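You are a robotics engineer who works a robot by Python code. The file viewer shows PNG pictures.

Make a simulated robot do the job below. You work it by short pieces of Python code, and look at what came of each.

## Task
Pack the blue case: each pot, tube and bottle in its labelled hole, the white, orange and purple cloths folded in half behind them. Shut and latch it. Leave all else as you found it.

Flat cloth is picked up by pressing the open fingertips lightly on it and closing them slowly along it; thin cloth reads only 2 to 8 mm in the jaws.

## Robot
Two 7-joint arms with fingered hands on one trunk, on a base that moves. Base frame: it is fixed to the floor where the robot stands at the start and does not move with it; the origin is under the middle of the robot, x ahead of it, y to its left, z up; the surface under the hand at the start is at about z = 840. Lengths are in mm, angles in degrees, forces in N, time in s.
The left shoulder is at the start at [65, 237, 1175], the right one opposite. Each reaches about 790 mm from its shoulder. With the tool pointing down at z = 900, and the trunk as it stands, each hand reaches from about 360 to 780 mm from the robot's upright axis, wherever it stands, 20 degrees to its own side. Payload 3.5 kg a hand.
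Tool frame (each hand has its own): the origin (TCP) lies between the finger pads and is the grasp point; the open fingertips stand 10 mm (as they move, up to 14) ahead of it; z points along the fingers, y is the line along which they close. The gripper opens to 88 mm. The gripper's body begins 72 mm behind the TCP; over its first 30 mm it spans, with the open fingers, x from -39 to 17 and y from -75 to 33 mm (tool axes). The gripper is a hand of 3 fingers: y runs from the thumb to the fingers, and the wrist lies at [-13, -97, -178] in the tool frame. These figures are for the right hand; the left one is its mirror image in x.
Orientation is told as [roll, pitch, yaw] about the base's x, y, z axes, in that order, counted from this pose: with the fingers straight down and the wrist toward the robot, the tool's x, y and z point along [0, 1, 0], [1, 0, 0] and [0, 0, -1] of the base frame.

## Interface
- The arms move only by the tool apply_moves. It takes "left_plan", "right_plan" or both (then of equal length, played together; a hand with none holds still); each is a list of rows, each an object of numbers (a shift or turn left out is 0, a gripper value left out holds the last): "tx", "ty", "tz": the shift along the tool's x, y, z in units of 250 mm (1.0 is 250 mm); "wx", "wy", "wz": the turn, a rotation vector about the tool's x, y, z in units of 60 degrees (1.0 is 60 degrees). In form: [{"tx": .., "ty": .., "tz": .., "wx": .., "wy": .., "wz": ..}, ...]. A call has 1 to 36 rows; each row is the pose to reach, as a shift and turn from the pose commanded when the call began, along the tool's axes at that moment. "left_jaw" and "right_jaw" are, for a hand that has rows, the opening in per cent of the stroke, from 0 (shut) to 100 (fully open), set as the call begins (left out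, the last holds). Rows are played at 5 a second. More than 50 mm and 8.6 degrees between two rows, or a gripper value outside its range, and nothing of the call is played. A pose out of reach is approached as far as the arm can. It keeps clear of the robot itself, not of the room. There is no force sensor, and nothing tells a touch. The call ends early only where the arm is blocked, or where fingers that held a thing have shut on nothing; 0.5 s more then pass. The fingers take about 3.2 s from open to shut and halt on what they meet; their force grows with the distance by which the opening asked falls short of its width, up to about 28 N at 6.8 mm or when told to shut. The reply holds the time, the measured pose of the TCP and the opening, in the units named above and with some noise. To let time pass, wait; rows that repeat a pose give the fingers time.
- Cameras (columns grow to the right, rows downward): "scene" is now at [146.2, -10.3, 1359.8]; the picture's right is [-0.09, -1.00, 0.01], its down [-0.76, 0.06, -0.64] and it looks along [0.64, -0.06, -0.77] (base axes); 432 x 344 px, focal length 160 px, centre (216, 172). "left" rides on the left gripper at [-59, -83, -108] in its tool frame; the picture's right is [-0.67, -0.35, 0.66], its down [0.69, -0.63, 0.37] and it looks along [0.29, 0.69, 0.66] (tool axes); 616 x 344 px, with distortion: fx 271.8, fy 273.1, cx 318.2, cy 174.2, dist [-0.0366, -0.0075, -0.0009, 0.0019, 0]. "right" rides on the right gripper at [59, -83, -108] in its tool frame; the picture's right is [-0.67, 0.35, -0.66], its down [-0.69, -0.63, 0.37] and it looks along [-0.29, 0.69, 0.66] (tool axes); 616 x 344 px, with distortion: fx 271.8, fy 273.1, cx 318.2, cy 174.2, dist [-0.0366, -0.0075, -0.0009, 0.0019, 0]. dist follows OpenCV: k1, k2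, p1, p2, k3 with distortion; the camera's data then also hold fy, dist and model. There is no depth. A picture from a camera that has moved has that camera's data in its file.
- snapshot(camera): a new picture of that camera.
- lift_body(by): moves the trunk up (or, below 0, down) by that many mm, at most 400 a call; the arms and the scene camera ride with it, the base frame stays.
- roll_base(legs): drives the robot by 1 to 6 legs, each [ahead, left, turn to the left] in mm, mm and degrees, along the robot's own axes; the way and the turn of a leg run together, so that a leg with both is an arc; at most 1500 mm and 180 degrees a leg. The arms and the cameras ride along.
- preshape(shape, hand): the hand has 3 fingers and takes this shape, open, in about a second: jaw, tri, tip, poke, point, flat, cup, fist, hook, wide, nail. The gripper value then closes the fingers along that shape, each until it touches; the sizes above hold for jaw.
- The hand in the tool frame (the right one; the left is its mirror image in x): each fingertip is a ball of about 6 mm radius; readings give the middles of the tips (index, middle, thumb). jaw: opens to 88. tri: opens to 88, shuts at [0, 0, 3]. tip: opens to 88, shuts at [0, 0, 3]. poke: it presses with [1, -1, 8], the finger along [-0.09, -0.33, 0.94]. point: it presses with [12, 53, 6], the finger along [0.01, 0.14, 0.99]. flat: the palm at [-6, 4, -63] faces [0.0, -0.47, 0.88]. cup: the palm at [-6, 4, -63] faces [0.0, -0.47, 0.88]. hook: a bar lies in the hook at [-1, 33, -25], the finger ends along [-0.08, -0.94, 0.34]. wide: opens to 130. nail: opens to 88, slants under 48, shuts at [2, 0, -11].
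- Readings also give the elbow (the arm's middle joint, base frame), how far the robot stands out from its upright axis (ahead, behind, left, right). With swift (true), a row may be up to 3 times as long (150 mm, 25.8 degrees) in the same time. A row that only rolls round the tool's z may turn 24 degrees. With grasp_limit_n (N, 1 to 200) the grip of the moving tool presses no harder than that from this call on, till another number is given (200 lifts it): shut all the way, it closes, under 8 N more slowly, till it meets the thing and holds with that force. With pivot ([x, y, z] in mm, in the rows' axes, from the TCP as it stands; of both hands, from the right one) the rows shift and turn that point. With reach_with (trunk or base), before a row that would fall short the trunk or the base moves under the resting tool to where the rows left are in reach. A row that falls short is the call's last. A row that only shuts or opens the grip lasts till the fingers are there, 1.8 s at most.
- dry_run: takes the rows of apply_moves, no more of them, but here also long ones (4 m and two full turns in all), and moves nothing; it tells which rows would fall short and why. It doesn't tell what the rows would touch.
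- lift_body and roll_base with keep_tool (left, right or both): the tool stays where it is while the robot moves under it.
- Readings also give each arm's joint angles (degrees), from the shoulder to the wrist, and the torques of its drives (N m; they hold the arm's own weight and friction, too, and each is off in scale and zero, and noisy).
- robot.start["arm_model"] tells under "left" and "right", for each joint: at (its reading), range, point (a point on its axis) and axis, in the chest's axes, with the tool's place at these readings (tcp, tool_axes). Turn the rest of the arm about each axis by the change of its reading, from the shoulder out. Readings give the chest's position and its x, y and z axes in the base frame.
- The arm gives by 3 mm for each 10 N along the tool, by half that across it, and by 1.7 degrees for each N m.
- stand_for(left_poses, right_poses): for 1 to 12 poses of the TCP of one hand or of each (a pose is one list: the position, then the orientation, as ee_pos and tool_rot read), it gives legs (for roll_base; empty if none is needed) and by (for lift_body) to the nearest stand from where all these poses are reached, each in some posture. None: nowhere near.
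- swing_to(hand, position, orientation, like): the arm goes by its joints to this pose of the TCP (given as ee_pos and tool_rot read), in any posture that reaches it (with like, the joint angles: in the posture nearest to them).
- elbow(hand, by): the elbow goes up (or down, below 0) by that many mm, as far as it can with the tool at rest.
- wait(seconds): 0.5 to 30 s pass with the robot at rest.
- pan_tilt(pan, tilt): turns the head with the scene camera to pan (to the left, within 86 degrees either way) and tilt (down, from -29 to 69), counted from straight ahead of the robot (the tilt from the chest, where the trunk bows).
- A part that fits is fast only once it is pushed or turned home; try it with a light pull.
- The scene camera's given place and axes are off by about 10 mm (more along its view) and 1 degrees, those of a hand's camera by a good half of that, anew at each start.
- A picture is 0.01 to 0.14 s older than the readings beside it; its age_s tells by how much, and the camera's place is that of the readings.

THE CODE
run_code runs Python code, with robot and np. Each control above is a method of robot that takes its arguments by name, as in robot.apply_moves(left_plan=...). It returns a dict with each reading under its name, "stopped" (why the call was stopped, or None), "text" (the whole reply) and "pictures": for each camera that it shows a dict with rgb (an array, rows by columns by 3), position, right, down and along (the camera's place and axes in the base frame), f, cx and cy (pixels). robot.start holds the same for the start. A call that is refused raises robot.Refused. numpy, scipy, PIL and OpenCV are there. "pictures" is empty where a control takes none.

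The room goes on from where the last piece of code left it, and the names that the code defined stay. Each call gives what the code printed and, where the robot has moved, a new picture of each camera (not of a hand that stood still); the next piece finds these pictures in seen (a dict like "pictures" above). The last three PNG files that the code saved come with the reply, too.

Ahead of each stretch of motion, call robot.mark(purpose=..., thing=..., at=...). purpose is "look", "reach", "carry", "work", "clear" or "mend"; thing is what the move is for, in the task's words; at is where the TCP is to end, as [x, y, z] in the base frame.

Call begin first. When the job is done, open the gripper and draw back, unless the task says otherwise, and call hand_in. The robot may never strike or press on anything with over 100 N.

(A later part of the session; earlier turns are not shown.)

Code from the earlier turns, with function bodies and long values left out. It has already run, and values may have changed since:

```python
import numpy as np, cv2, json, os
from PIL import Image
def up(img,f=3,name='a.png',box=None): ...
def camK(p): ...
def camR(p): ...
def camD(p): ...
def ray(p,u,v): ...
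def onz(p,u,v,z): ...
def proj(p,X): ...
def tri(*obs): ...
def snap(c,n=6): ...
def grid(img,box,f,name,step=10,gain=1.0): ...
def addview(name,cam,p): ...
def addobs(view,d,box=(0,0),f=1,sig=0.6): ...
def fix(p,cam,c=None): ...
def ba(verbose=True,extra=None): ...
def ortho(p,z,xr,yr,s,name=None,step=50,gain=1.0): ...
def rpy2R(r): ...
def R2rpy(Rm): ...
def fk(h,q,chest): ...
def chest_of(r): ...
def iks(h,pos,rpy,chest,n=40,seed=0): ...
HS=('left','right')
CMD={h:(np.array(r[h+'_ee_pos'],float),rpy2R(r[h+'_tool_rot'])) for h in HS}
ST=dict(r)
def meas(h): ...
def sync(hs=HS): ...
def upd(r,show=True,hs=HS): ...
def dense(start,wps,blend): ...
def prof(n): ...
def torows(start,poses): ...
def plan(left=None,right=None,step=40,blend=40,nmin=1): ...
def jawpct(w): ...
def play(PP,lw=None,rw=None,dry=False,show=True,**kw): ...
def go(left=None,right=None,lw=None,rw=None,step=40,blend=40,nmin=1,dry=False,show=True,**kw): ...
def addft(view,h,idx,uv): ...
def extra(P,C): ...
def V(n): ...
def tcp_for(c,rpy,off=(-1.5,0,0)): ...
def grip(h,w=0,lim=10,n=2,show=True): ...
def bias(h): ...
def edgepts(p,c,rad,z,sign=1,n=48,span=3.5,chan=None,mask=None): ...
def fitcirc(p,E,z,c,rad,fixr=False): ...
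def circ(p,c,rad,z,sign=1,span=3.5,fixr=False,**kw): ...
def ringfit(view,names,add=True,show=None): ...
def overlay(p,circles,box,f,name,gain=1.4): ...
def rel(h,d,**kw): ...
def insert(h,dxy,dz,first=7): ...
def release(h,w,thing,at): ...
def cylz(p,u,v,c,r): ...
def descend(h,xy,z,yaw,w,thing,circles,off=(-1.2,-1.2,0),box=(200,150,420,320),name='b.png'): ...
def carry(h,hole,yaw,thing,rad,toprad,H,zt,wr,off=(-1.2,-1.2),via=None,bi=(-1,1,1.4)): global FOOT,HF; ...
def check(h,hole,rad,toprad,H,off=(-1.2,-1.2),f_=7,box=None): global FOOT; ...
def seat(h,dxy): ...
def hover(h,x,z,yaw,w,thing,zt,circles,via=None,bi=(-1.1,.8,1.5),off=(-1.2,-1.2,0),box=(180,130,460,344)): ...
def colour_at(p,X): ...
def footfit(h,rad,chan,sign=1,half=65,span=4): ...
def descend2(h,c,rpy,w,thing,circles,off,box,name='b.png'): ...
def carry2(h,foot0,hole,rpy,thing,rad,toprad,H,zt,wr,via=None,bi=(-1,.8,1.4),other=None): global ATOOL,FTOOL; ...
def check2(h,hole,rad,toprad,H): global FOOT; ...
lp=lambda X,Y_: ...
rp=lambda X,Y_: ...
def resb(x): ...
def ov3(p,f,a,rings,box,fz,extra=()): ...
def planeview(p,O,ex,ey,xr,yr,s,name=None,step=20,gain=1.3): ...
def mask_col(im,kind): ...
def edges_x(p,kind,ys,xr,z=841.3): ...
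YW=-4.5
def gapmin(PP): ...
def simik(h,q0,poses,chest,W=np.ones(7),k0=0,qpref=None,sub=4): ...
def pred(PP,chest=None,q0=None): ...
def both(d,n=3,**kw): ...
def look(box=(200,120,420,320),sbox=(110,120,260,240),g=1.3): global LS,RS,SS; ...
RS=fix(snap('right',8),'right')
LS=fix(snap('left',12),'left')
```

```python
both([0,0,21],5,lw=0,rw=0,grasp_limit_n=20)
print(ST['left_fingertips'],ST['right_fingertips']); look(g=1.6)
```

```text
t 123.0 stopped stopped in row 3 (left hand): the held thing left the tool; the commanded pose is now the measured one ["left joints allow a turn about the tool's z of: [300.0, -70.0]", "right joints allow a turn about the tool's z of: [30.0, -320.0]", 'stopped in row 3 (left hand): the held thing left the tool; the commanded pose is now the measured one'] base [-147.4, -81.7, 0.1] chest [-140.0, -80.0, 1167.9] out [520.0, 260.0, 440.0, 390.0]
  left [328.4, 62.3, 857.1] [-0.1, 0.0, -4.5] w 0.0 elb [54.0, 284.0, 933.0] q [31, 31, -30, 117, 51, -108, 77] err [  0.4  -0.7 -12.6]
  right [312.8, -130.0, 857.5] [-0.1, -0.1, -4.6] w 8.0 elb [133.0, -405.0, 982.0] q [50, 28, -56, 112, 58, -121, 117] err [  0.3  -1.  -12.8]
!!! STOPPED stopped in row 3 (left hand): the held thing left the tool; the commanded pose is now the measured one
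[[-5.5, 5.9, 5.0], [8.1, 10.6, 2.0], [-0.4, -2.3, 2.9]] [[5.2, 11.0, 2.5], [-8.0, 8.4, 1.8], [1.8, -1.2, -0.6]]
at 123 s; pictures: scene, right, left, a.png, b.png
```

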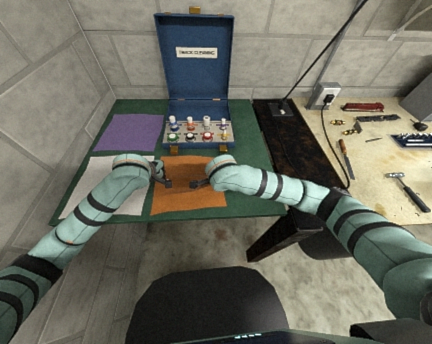

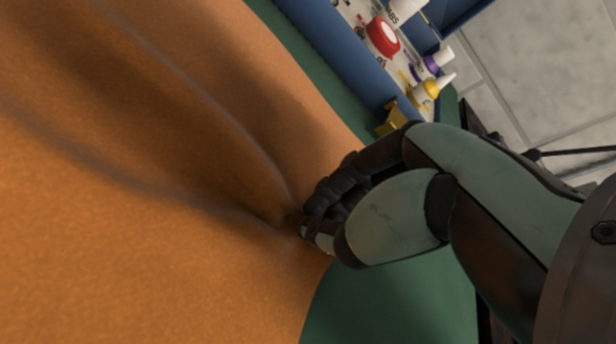

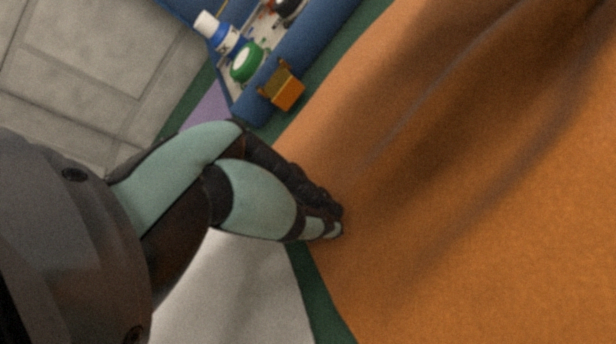

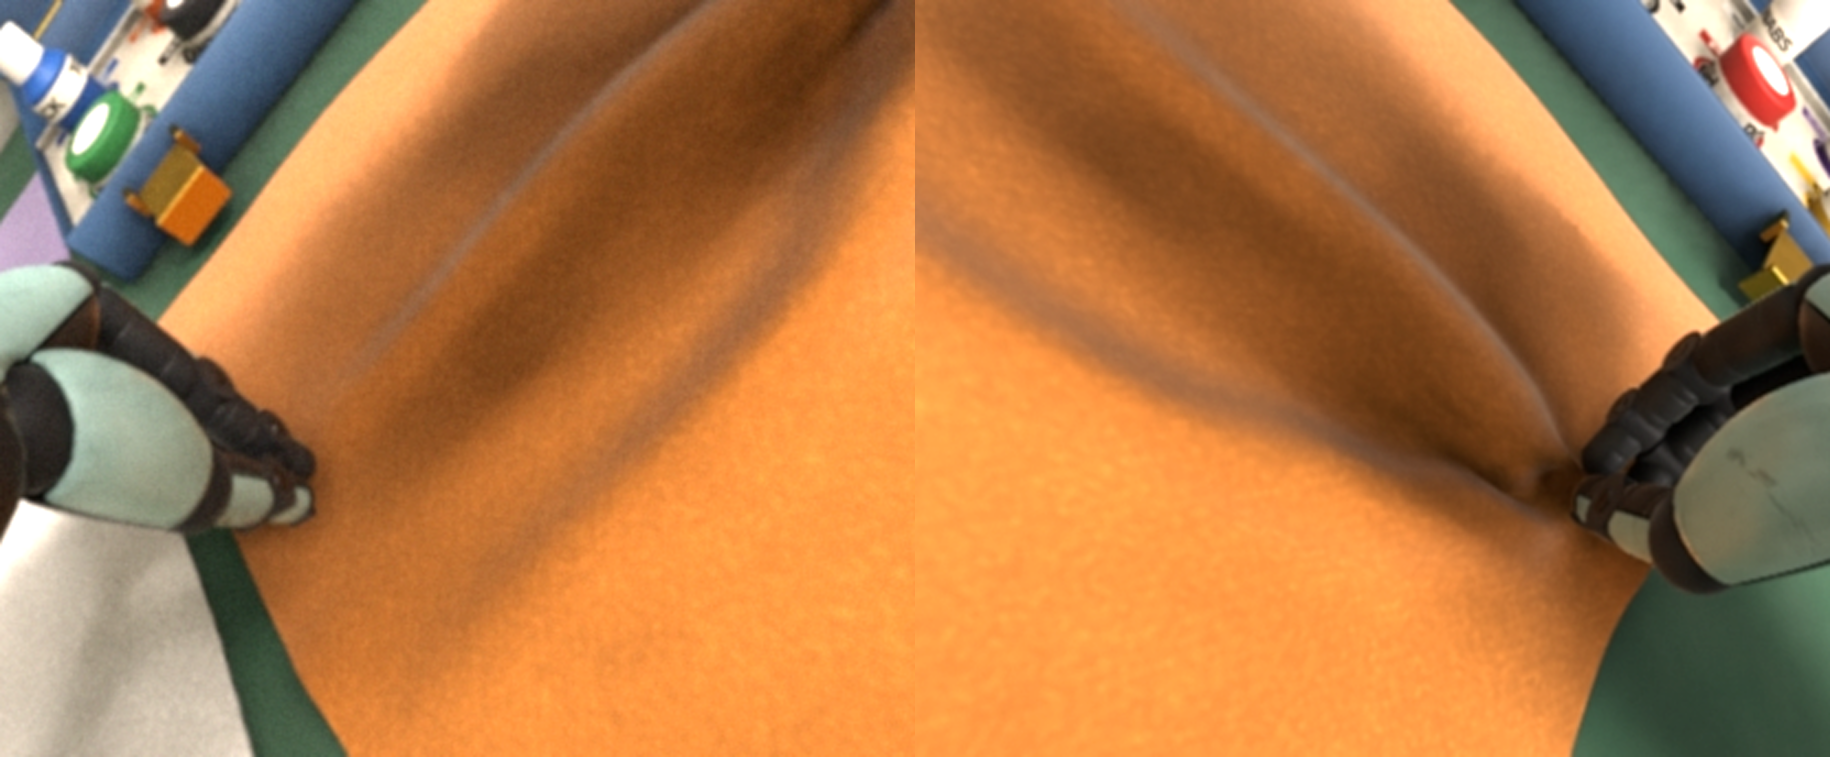

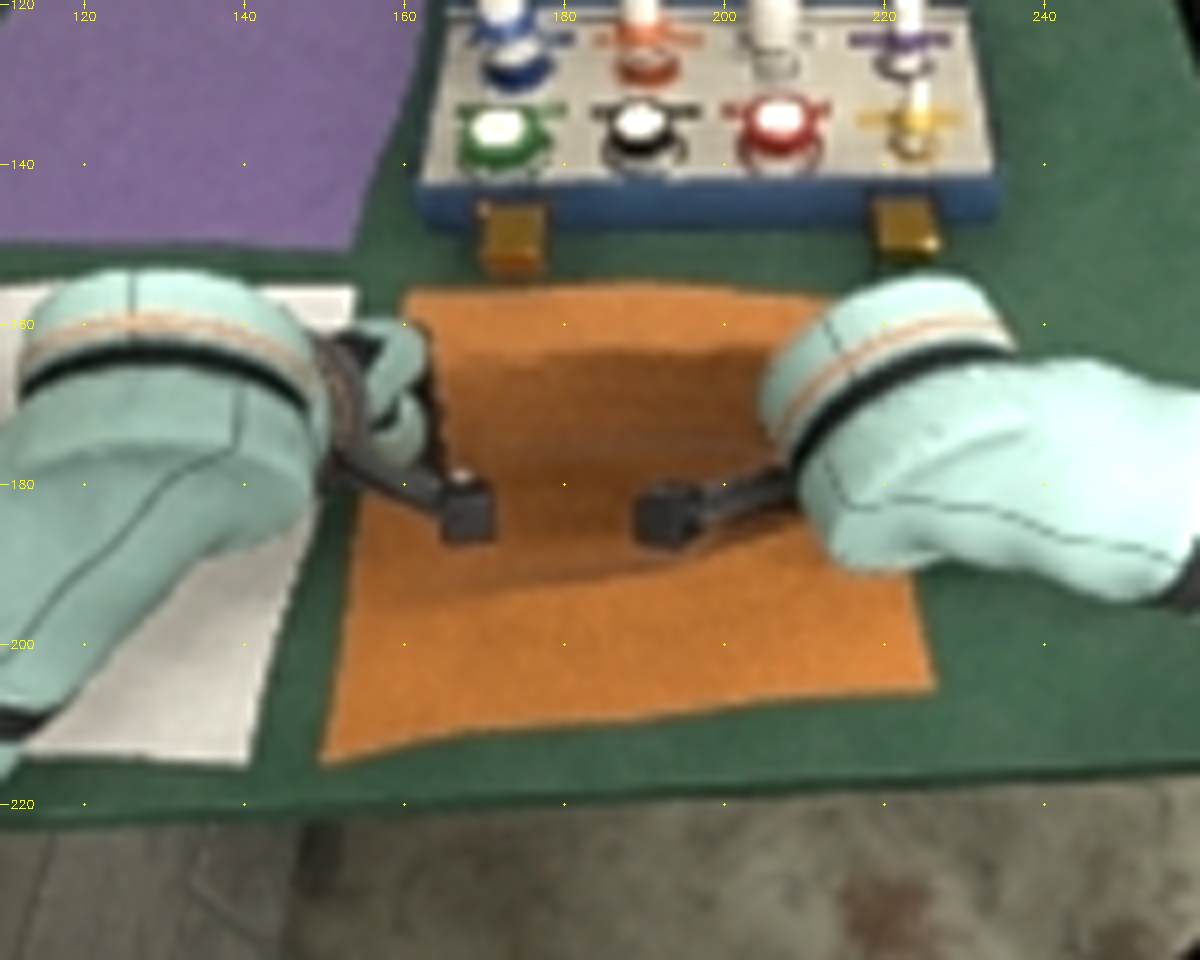

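```python
robot.mark(purpose='mend',thing='orange cloth',at=[330,63,850])
go(left=[[330,63,858,0,-1.3,YW]],lw=58,nmin=1)
play({'left':[CMD['left']]},lw=58,show=False); print(ST['left_grip_width'],ST['left_fingertips'],bias('left'))
b0=bias('left')
rel('left',[0,0,849.6-meas('left')[0][2]],nmin=3); print(bias('left')-b0,ST['left_fingertips'])
```

```text
t 124.0 stopped None ["left joints allow a turn about the tool's z of: [300.0, -70.0]"] base [-147.4, -81.8, 0.1] chest [-139.9, -79.9, 1167.9] out [540.0, 260.0, 440.0, 390.0]
  left [329.9, 63.0, 857.9] [-0.1, -1.3, -4.5] w 39.8 elb [52.0, 286.0, 933.0] q [30, 31, -31, 118, 49, -106, 77] err [-0.1  0.  -0.1]
58.8 [[-5.2, 34.7, 2.7], [9.4, 35.6, 3.1], [-0.1, -35.7, 3.6]] [-0.1 -0.1 -0.1]
t 125.7 stopped None ["left joints allow a turn about the tool's z of: [300.0, -70.0]"] base [-147.4, -81.8, 0.1] chest [-140.2, -80.0, 1168.0] out [540.0, 260.0, 440.0, 390.0]
  left [329.7, 63.1, 850.4] [-0.2, -1.3, -4.5] w 59.0 elb [49.0, 287.0, 931.0] q [30, 31, -31, 117, 48, -105, 76] err [-0.3  0.1  0.7]
[-0.2  0.2  0.8] [[-5.2, 34.7, 2.7], [9.4, 35.6, 3.1], [-0.1, -35.7, 3.6]]
at 126 s; pictures: scene, left
```

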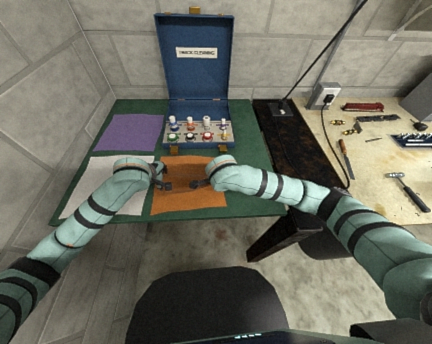

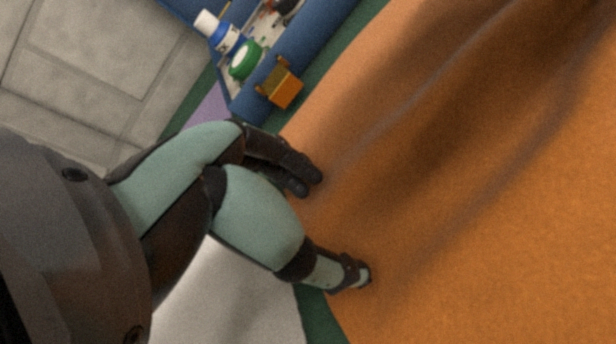

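```python
p,Rm=CMD['left']; play({'left':[(p+[0,0,-.8],Rm)]*5},lw=26,grasp_limit_n=7); print(ST['left_fingertips']); look(g=1.6)
```

```text
t 127.8 stopped None ["left joints allow a turn about the tool's z of: [300.0, -70.0]"] base [-147.3, -81.8, 0.1] chest [-140.4, -80.1, 1167.9] out [530.0, 260.0, 440.0, 390.0]
  left [329.7, 63.4, 849.6] [-0.2, -1.3, -4.5] w 19.8 elb [49.0, 288.0, 931.0] q [30, 31, -31, 117, 48, -104, 76] err [-0.3  0.4  0.7]
[[-5.3, 11.4, 3.0], [8.2, 14.1, 2.7], [-1.0, -15.3, 2.0]]
at 128 s; pictures: scene, left, a.png, b.png
```

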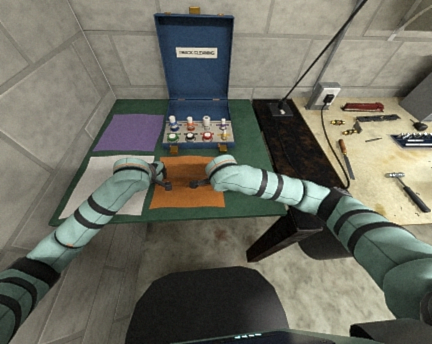

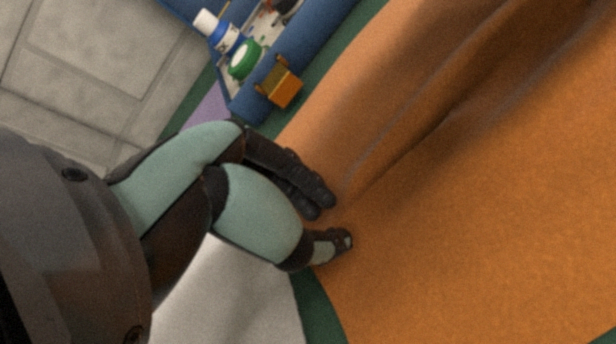

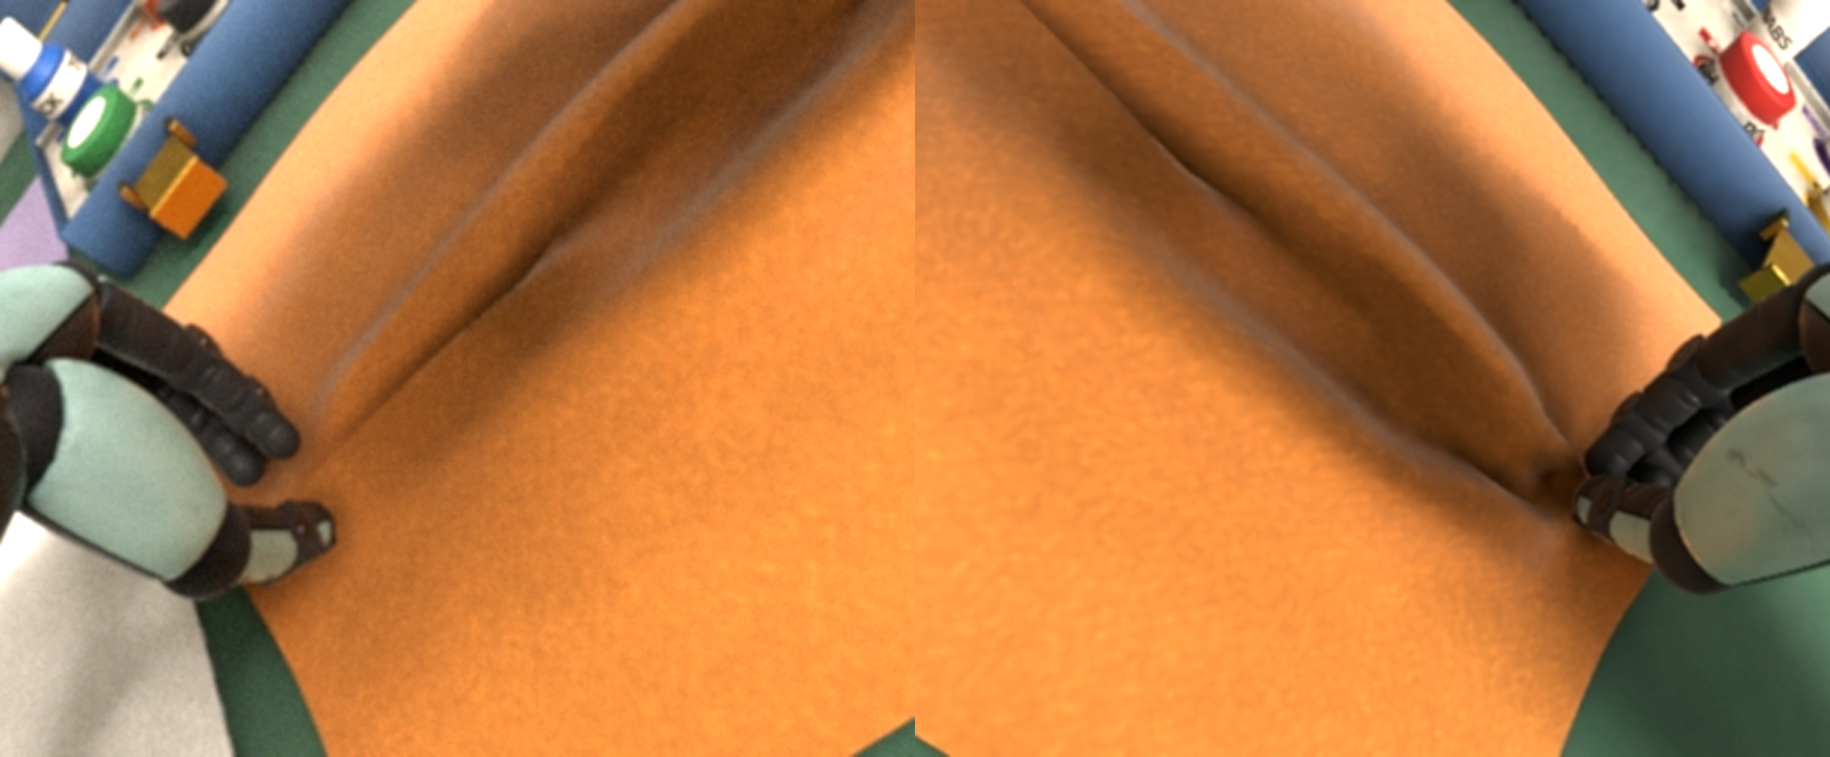

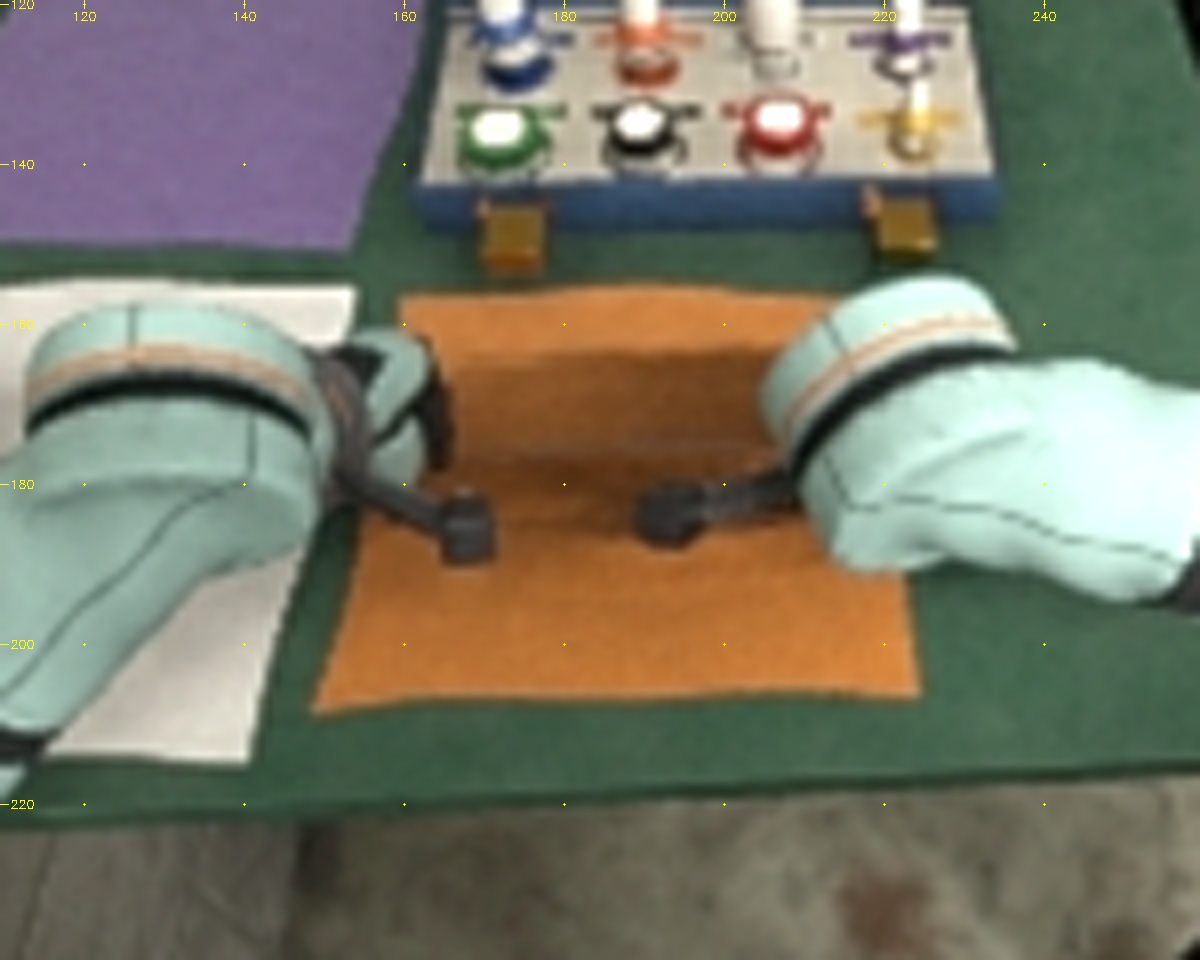

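```python
p,Rm=CMD['left']; play({'left':[(p+[2*(i+1),0,0],Rm) for i in range(3)]+[(p+[6,0,0],Rm)]},lw=0,grasp_limit_n=7); print(ST['left_fingertips'])
play({'left':[CMD['left']]},lw=0,grasp_limit_n=20); print(ST['left_fingertips'])
robot.mark(purpose='carry',thing='orange cloth',at=[312.5,-129,885])
both({'left':[0,0,34],'right':[0,0,26]},5); print(ST['left_fingertips'],ST['right_fingertips']); look(g=1.6)
```

```text
t 129.1 stopped None ["left joints allow a turn about the tool's z of: [290.0, -70.0]"] base [-147.4, -81.8, 0.1] chest [-140.6, -80.0, 1167.9] out [530.0, 260.0, 440.0, 390.0]
  left [335.7, 63.6, 849.4] [-0.2, -1.3, -4.6] w 11.2 elb [52.0, 286.0, 933.0] q [31, 31, -31, 115, 48, -104, 75] err [-0.3  0.6  0.5]
[[-4.5, 4.8, 1.9], [8.9, 7.5, 2.2], [-1.4, -9.1, 1.4]]
t 129.8 stopped None ["left joints allow a turn about the tool's z of: [290.0, -70.0]"] base [-147.4, -81.8, 0.1] chest [-140.6, -80.2, 1168.0] out [520.0, 260.0, 440.0, 390.0]
  left [336.2, 63.3, 850.4] [-0.2, -1.4, -4.5] w 5.0 elb [53.0, 286.0, 933.0] q [31, 31, -31, 115, 48, -104, 75] err [0.2 0.3 1.5]
[[-8.5, 3.0, 2.9], [8.9, 3.2, 1.5], [0.0, -6.1, 1.7]]
t 131.3 stopped None ["left joints allow a turn about the tool's z of: [300.0, -70.0]", "right joints allow a turn about the tool's z of: [20.0, -320.0]"] base [-147.4, -81.8, 0.1] chest [-139.8, -80.1, 1167.9] out [520.0, 260.0, 440.0, 390.0]
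  left [336.1, 63.3, 883.0] [-0.2, -1.4, -4.6] w 0.0 elb [65.0, 283.0, 939.0] q [33, 31, -28, 118, 54, -112, 78] err [0.1 0.3 0.1]
  right [312.3, -130.4, 883.8] [0.0, -0.1, -4.6] w 7.2 elb [139.0, -402.0, 987.0] q [52, 28, -53, 115, 63, -127, 119] err [-0.5 -0.4  0.3]
[[-6.2, 4.1, 3.3], [8.9, 2.0, 2.2], [-0.2, -4.7, 1.3]] [[4.1, 11.3, 2.0], [-8.5, 7.8, 2.6], [0.9, -2.1, 0.0]]
at 132 s; pictures: scene, right, left, a.png, b.png
```

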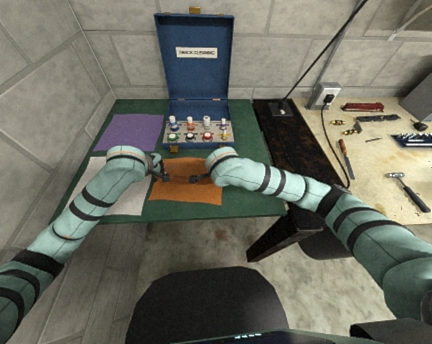

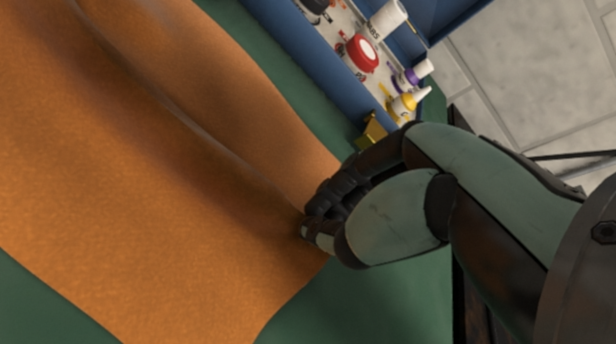

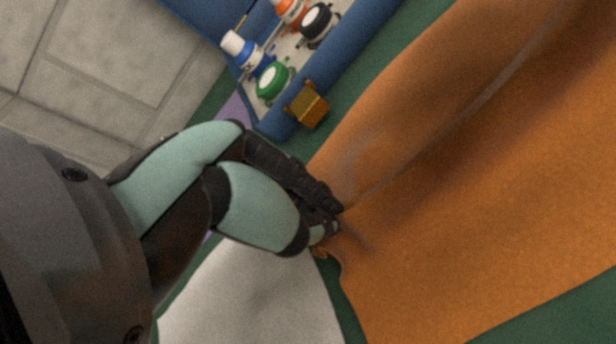

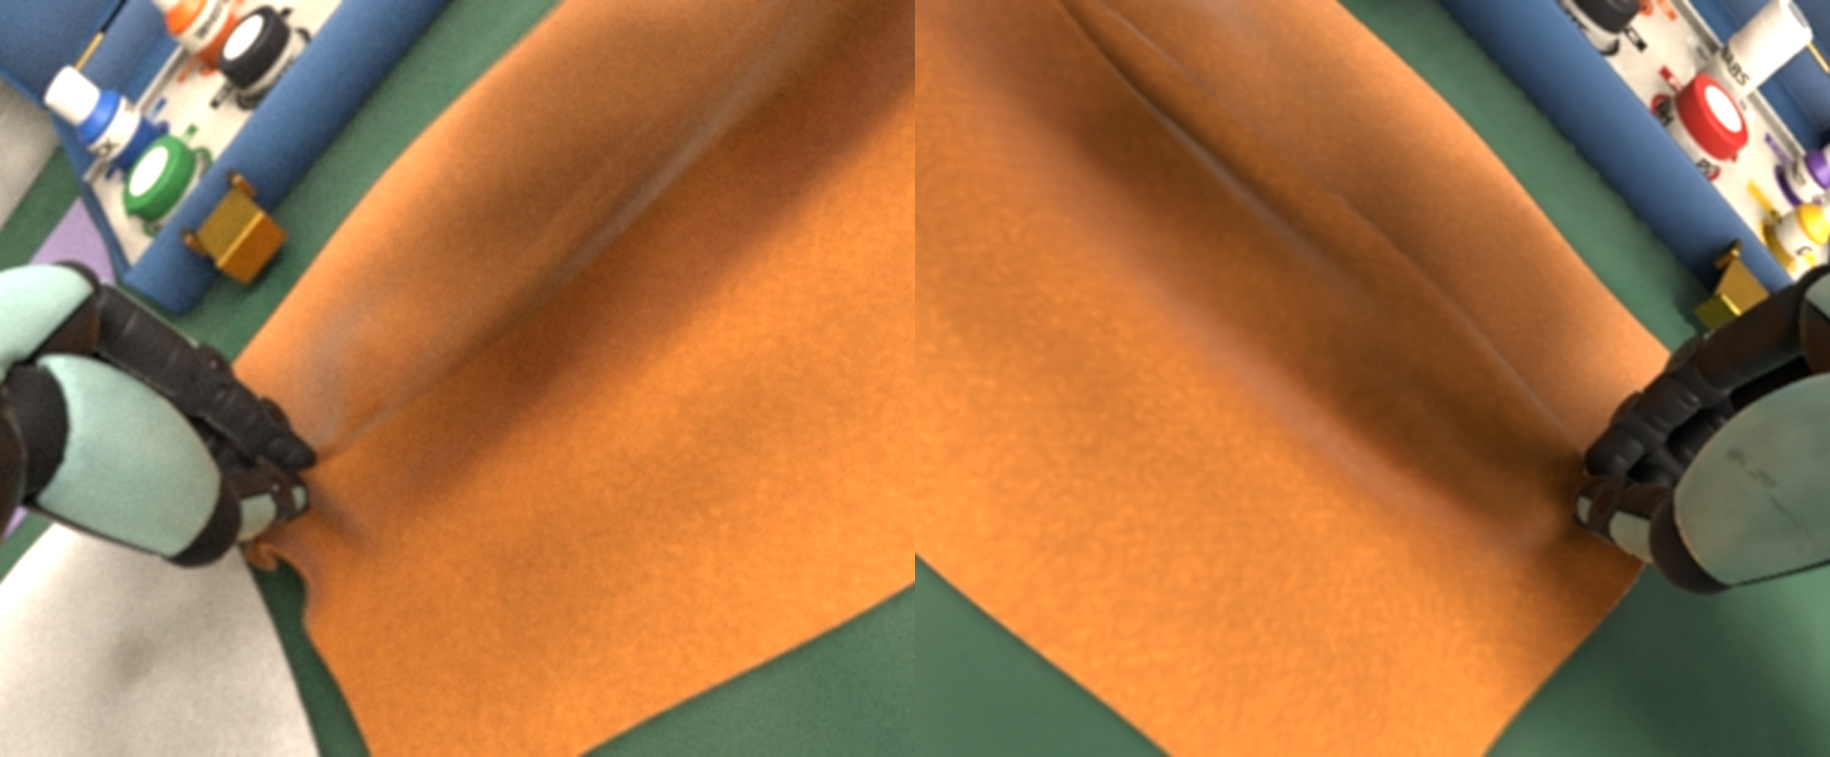

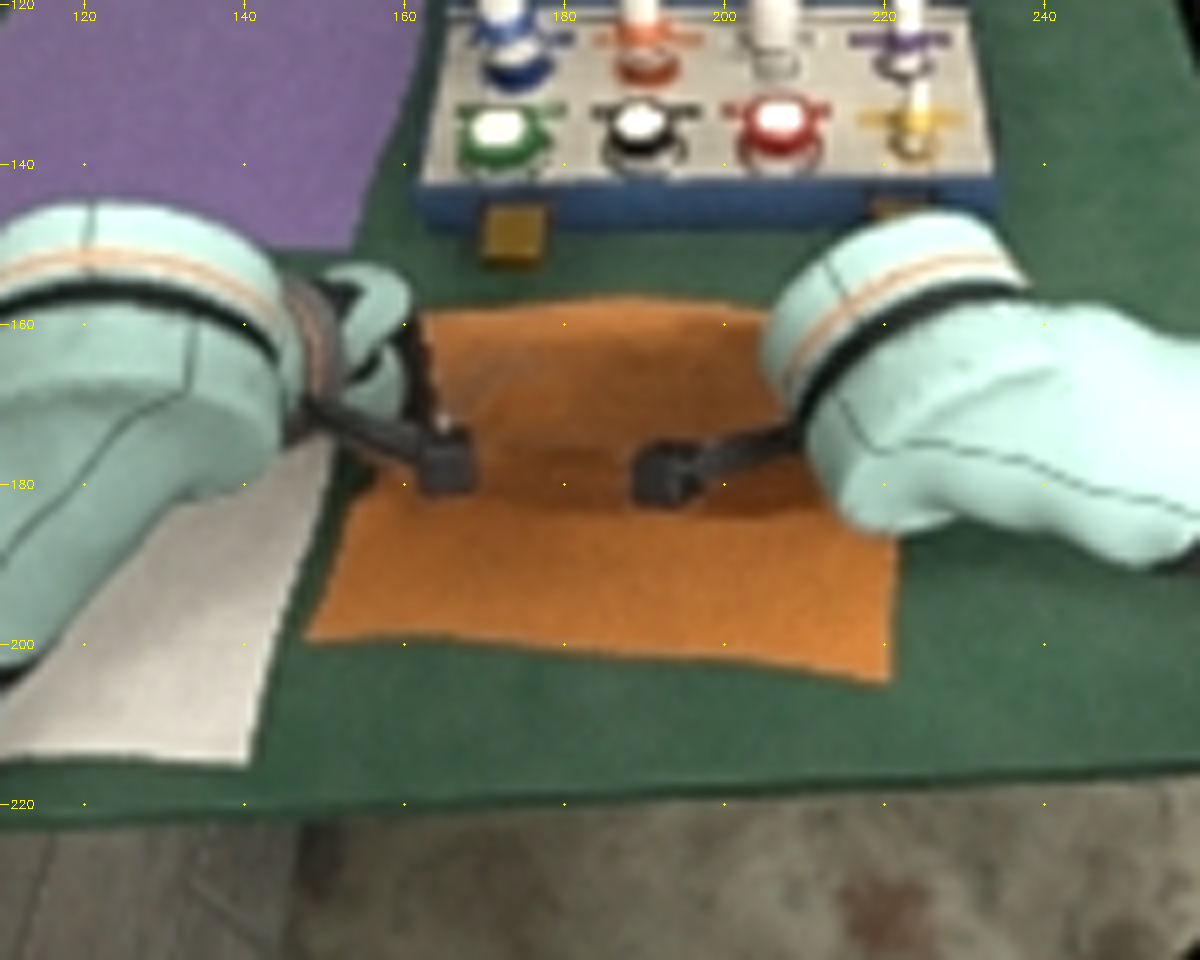

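```python
WL=[[336,63,950,0,-1,-4.5],[345,55,1060,0,0,-3]]; WR=[[314,-130,950,0,0,-4.5],[335,-139,1060,0,0,-3]]
PP=plan(WL,WR,step=24); pred(PP); play(PP,dry=True)
robot.mark(purpose='carry',thing='orange cloth',at=[335,-139,1060])
play(PP); print(ST['left_fingertips'],ST['right_fingertips'])
def look(sbox=(110,80,260,240),g=1.3,f=2.2):
    global RS,LS,SS
    RS=fix(snap('right',3),'right'); LS=fix(snap('left',4),'left'); SS=fix(snap('scene',4),'scene')
    z=lambda im,f:cv2.resize(np.clip(im*g,0,255).astype(np.uint8),None,fx=f,fy=f,interpolation=cv2.INTER_CUBIC)
    Image.fromarray(np.hstack([z(LS['rgb'][:,200:],f),z(RS['rgb'][:,:416],f)])).save('a.png')
    grid(SS['rgb'],sbox,7,'b.png',20,1.2)
look()
```

```text
 pred left elbow ymax 282 ymin 262 zmin 940 end [ 167.  273. 1049.] [  60.   35.  -23.  119.  103. -153.  114.] maxerr 0.0
 pred right elbow ymax -390 ymin -399 zmin 991 end [ 199. -395. 1103.] [  74.   33.  -41.  115.  106. -151.  135.] maxerr 0.0
['every row is in reach']
t 138.2 stopped None ["left joints allow a turn about the tool's z of: [120.0, -90.0]", "right joints allow a turn about the tool's z of: [80.0, -140.0]"] base [-147.4, -81.8, 0.1] chest [-139.2, -80.0, 1167.8] out [530.0, 260.0, 450.0, 400.0]
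  left [345.1, 55.5, 1059.5] [0.2, 0.2, -2.8] w 0.0 elb [167.0, 300.0, 1085.0] q [64, 43, -30, 119, 100, -139, 111] err [ 0.1  0.5 -0.5]
  right [335.6, -139.1, 1060.1] [-0.1, 0.0, -3.0] w 7.2 elb [201.0, -409.0, 1129.0] q [78, 38, -46, 115, 103, -142, 132] err [ 0.6 -0.1  0.1]
[[-4.7, -1.3, 2.1], [5.4, 5.6, 3.6], [3.9, 1.4, -0.6]] [[4.1, 11.3, 2.0], [-8.5, 7.8, 2.6], [0.5, -0.2, 0.2]]
at 139 s; pictures: scene, right, left, a.png, b.png
```

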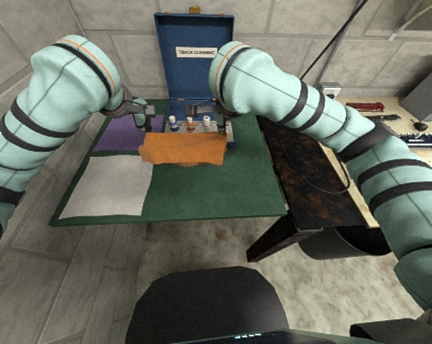

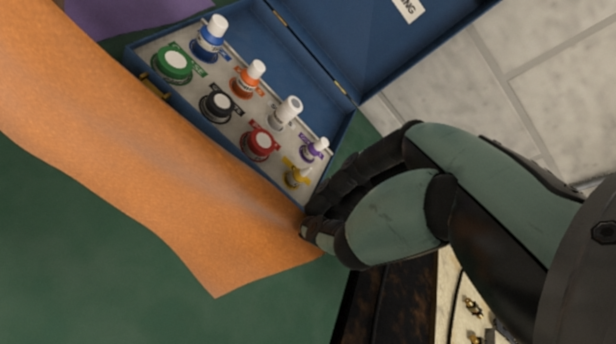

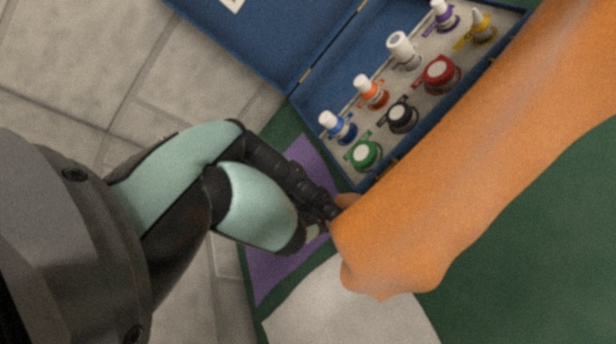

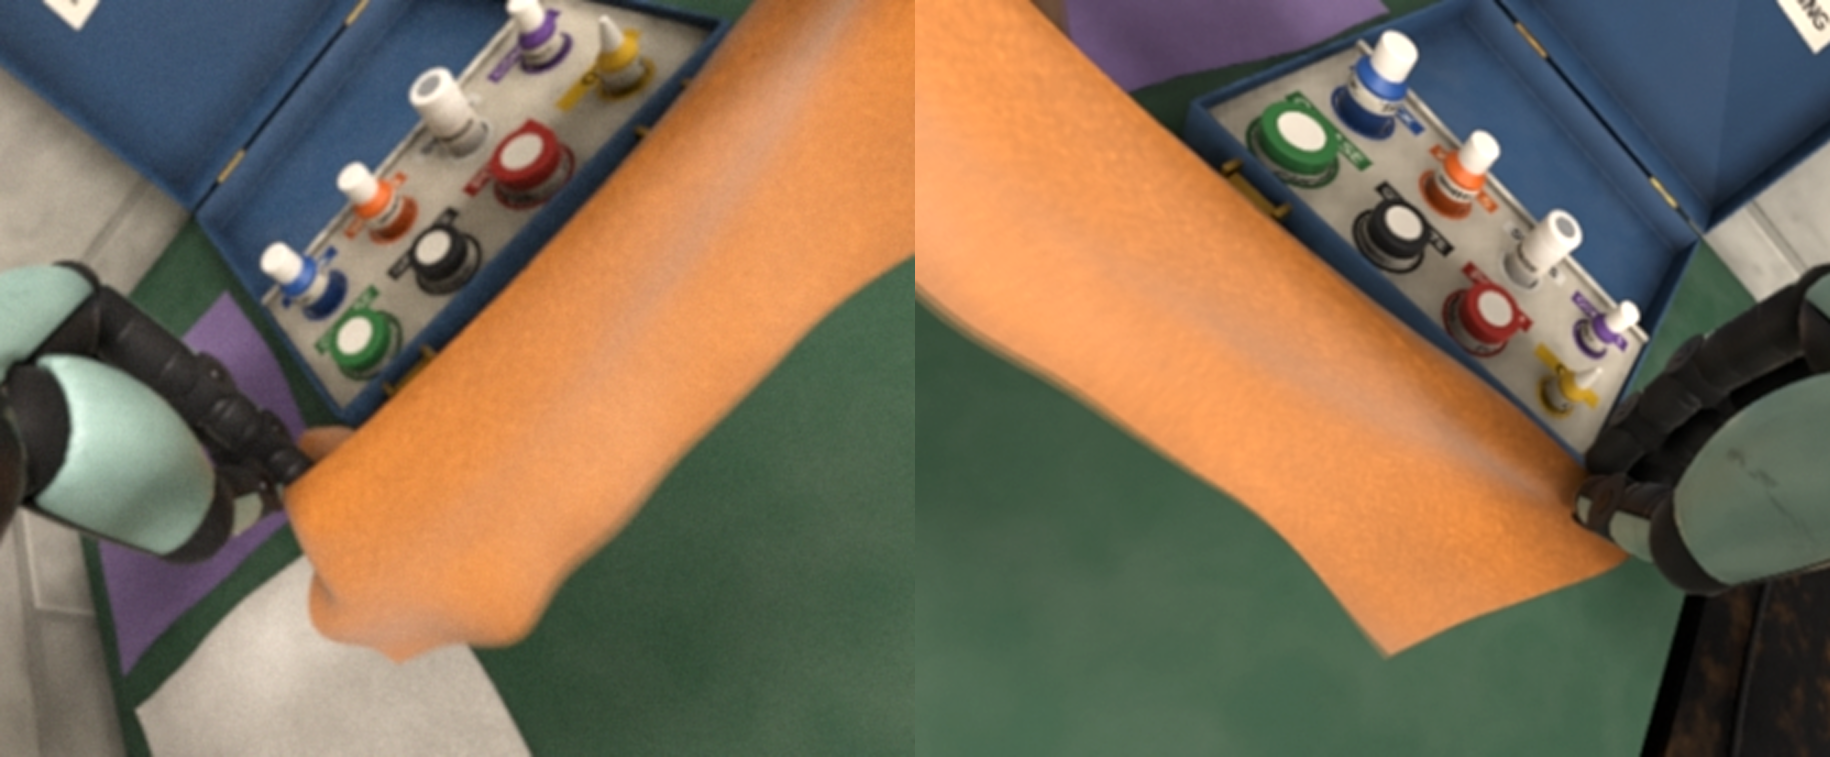

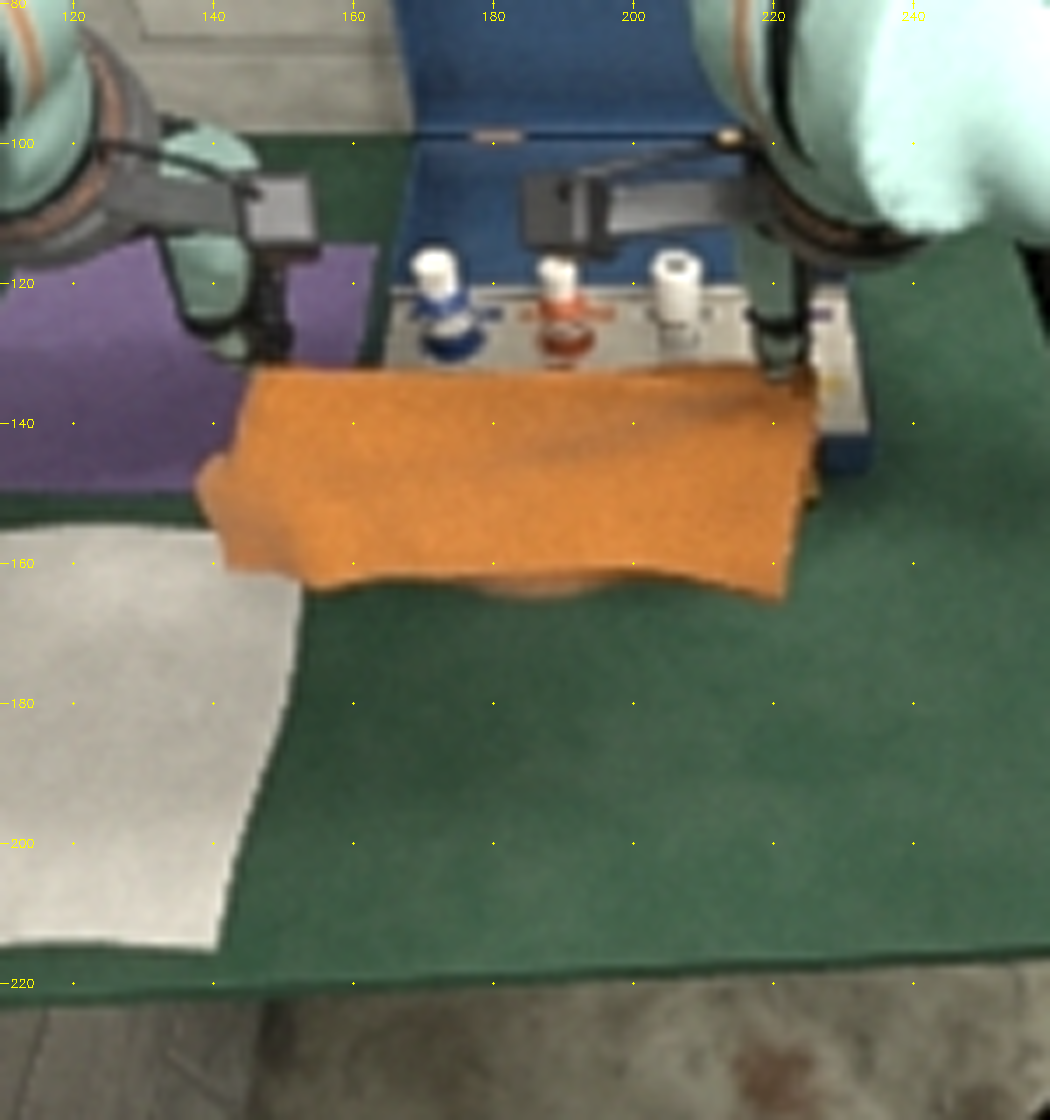

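```python
print('near right corner',tri((RS,215,297),(SS,783/7+109.5,600/7+79.5)))
print('near left corner',tri((LS,200+400/2.2,662/2.2),(SS,226/7+109.5,570/7+79.5)))
print('left bulge',tri((LS,200+315/2.2,620/2.2),(SS,198/7+109.5,487/7+79.5)))
print('near edge mid',tri((LS,200+515/2.2,642/2.2),(SS,320/7+109.5,590/7+79.5)))
planeview(SS,[340,-42,1060],[0,-1,0],[0,0,-1],(-170,170),(-30,190),4,'a.png')
print(robot.stand_for(left_poses=[[785,15,1050,0,-20,-2],[785,15,965,0,-20,-2],[670,15,865,0,0,-2]],right_poses=[[780,-178,1050,0,-20,-2],[780,-178,965,0,-20,-2],[665,-178,865,0,0,-2]])['text'])
# predicted reach from a base at x=-12
cp,cR=chest_of(ST); 
for by in(-82,-95):
  for pit in(-10,-20,-28):
    ch=(cp+[135,by+82,0],cR); sh=np.array([135,by+82,0])
    old=dict(CMD); 
    for h in HS: CMD[h]=(CMD[h][0]+sh,CMD[h][1])
    PP=plan([[788,17,1060,0,pit,-2],[788,17,965,0,pit,-2],[672,20,865,0,-5,-2]],[[782,-177,1060,0,pit,-2],[782,-177,965,0,pit,-2],[666,-174,865,0,-5,-2]],step=20,blend=10)
    CMD.update(old); print(by,pit)
    for h in HS:
        o=simik(h,ST[h+'_joint angles'],PP[h],ch); print('  ',h,'min elbow angle',min(x[0][3] for x in o).round(0),'err',max(x[2] for x in o).round(1),'elbow ymax',max(x[1][1] for x in o).round(0))
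```

```text
near right corner (array([ 307.7, -145.4,  947. ]), [1.5, 1.5])
near left corner (array([323. ,  94.4, 966.9]), [1.0, 1.0])
left bulge (array([340.4,  98.2, 999.9]), [0.4, 0.4])
near edge mid (array([302. ,  51.9, 976.2]), [0.8, 0.8])
legs: [[225.0, 0.0, 0.0]]
by: -100.0
-82 -10
   left min elbow angle 2.0 err 873.0 elbow ymax 433.0
   right min elbow angle 2.0 err 1229.3 elbow ymax -164.0
-82 -20
   left min elbow angle 2.0 err 1001.6 elbow ymax 378.0
   right min elbow angle 14.0 err 1.7 elbow ymax -254.0
-82 -28
   left min elbow angle 29.0 err 0.0 elbow ymax 297.0
   right min elbow angle 34.0 err 0.0 elbow ymax -298.0
-95 -10
   left min elbow angle 2.0 err 1121.6 elbow ymax 408.0
   right min elbow angle 2.0 err 1372.2 elbow ymax -60.0
-95 -20
   left min elbow angle 11.0 err 4.1 elbow ymax 284.0
   right min elbow angle 12.0 err 5.2 elbow ymax -253.0
-95 -28
   left min elbow angle 32.0 err 0.0 elbow ymax 284.0
   right min elbow angle 31.0 err 0.0 elbow ymax -297.0
at 141 s; pictures: scene, a.png
```

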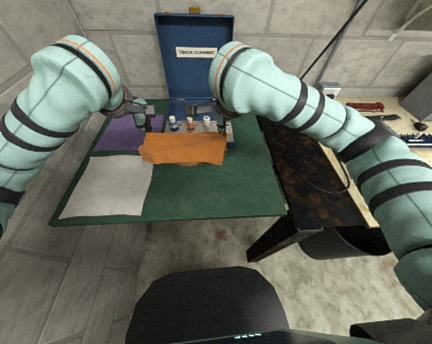

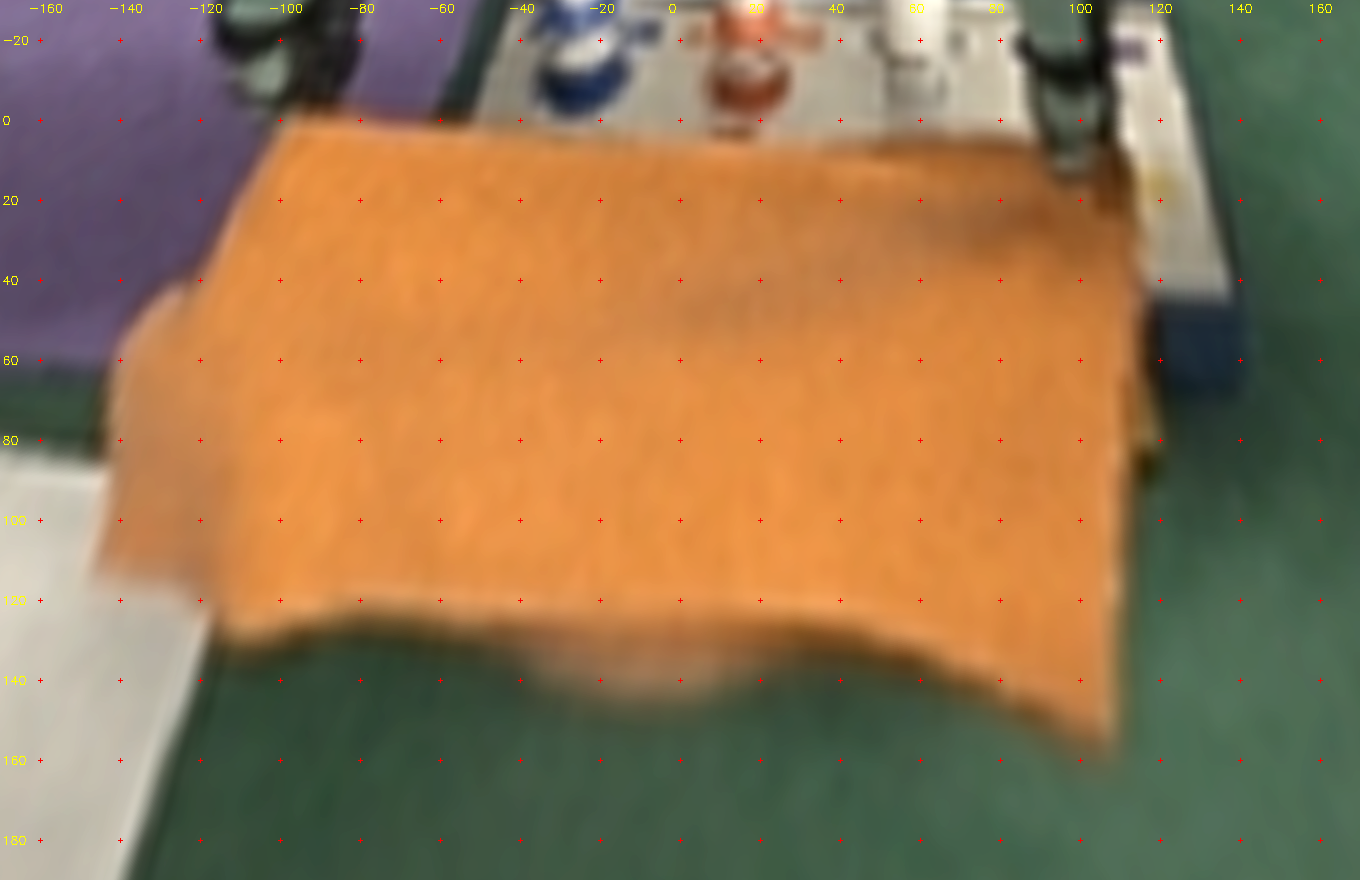

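```python
def pair(path,yl,yr,yaw=-2,dxl=3.4):
    L=[[x+dxl,yl+dy,z,0,pit,yaw] for x,dy,z,pit in path]; R_=[[x-dxl,yr+dy,z,0,pit,yaw] for x,dy,z,pit in path]; return L,R_
WL,WR=pair([(262,0,1020,8),(268,0,990,8),(395,0,872,0),(412,0,856,0)],7,-187)
PP=plan(WL,WR,step=16,blend=20); print(len(PP['left']),gapmin(PP).min()); pred(PP); play(PP,dry=True)
```

```text
22 28.0
 pred left elbow ymax 302 ymin 247 zmin 989 end [141. 247. 990.] [ 52.  28. -44.  93.  51. -97.  83.] maxerr 0.0
 pred right elbow ymax -412 ymin -467 zmin 994 end [ 137. -421.  995.] [ 51.  32. -45.  96.  53. -99.  88.] maxerr 0.0
['every row is in reach']
at 141 s; pictures: scene
```

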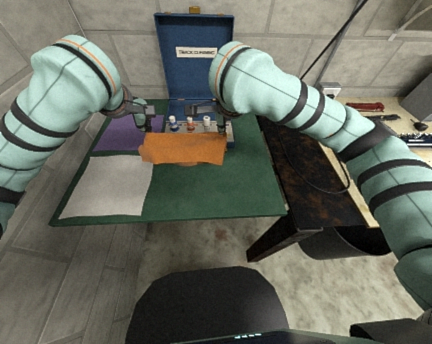

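```python
robot.mark(purpose='mend',thing='orange cloth',at=[409,-187,856])
play(PP); print(ST['left_fingertips'],ST['right_fingertips']); look(sbox=(130,120,280,230))
ortho(SS,843,(160,500),(-260,80),3,'c.png',20,1.3);
```

```text
t 145.4 stopped None ["left joints allow a turn about the tool's z of: [120.0, -100.0]", "right joints allow a turn about the tool's z of: [90.0, -130.0]"] base [-147.4, -81.8, 0.1] chest [-139.6, -80.4, 1168.5] out [600.0, 260.0, 400.0, 420.0]
  left [415.4, 7.5, 856.3] [0.0, 0.1, -2.0] w 0.0 elb [142.0, 248.0, 994.0] q [52, 29, -45, 93, 52, -96, 83] err [0.  0.5 0.3]
  right [408.0, -187.2, 856.4] [0.0, 0.1, -1.8] w 7.0 elb [138.0, -426.0, 999.0] q [51, 33, -46, 96, 53, -98, 89] err [-0.6 -0.2  0.4]
[[-4.7, -1.3, 2.1], [5.4, 5.6, 3.6], [3.9, 1.4, -0.6]] [[4.1, 11.3, 2.0], [-8.5, 7.8, 2.6], [0.5, -0.2, 0.2]]
at 145 s; pictures: scene, right, left, a.png, b.png, c.png
```

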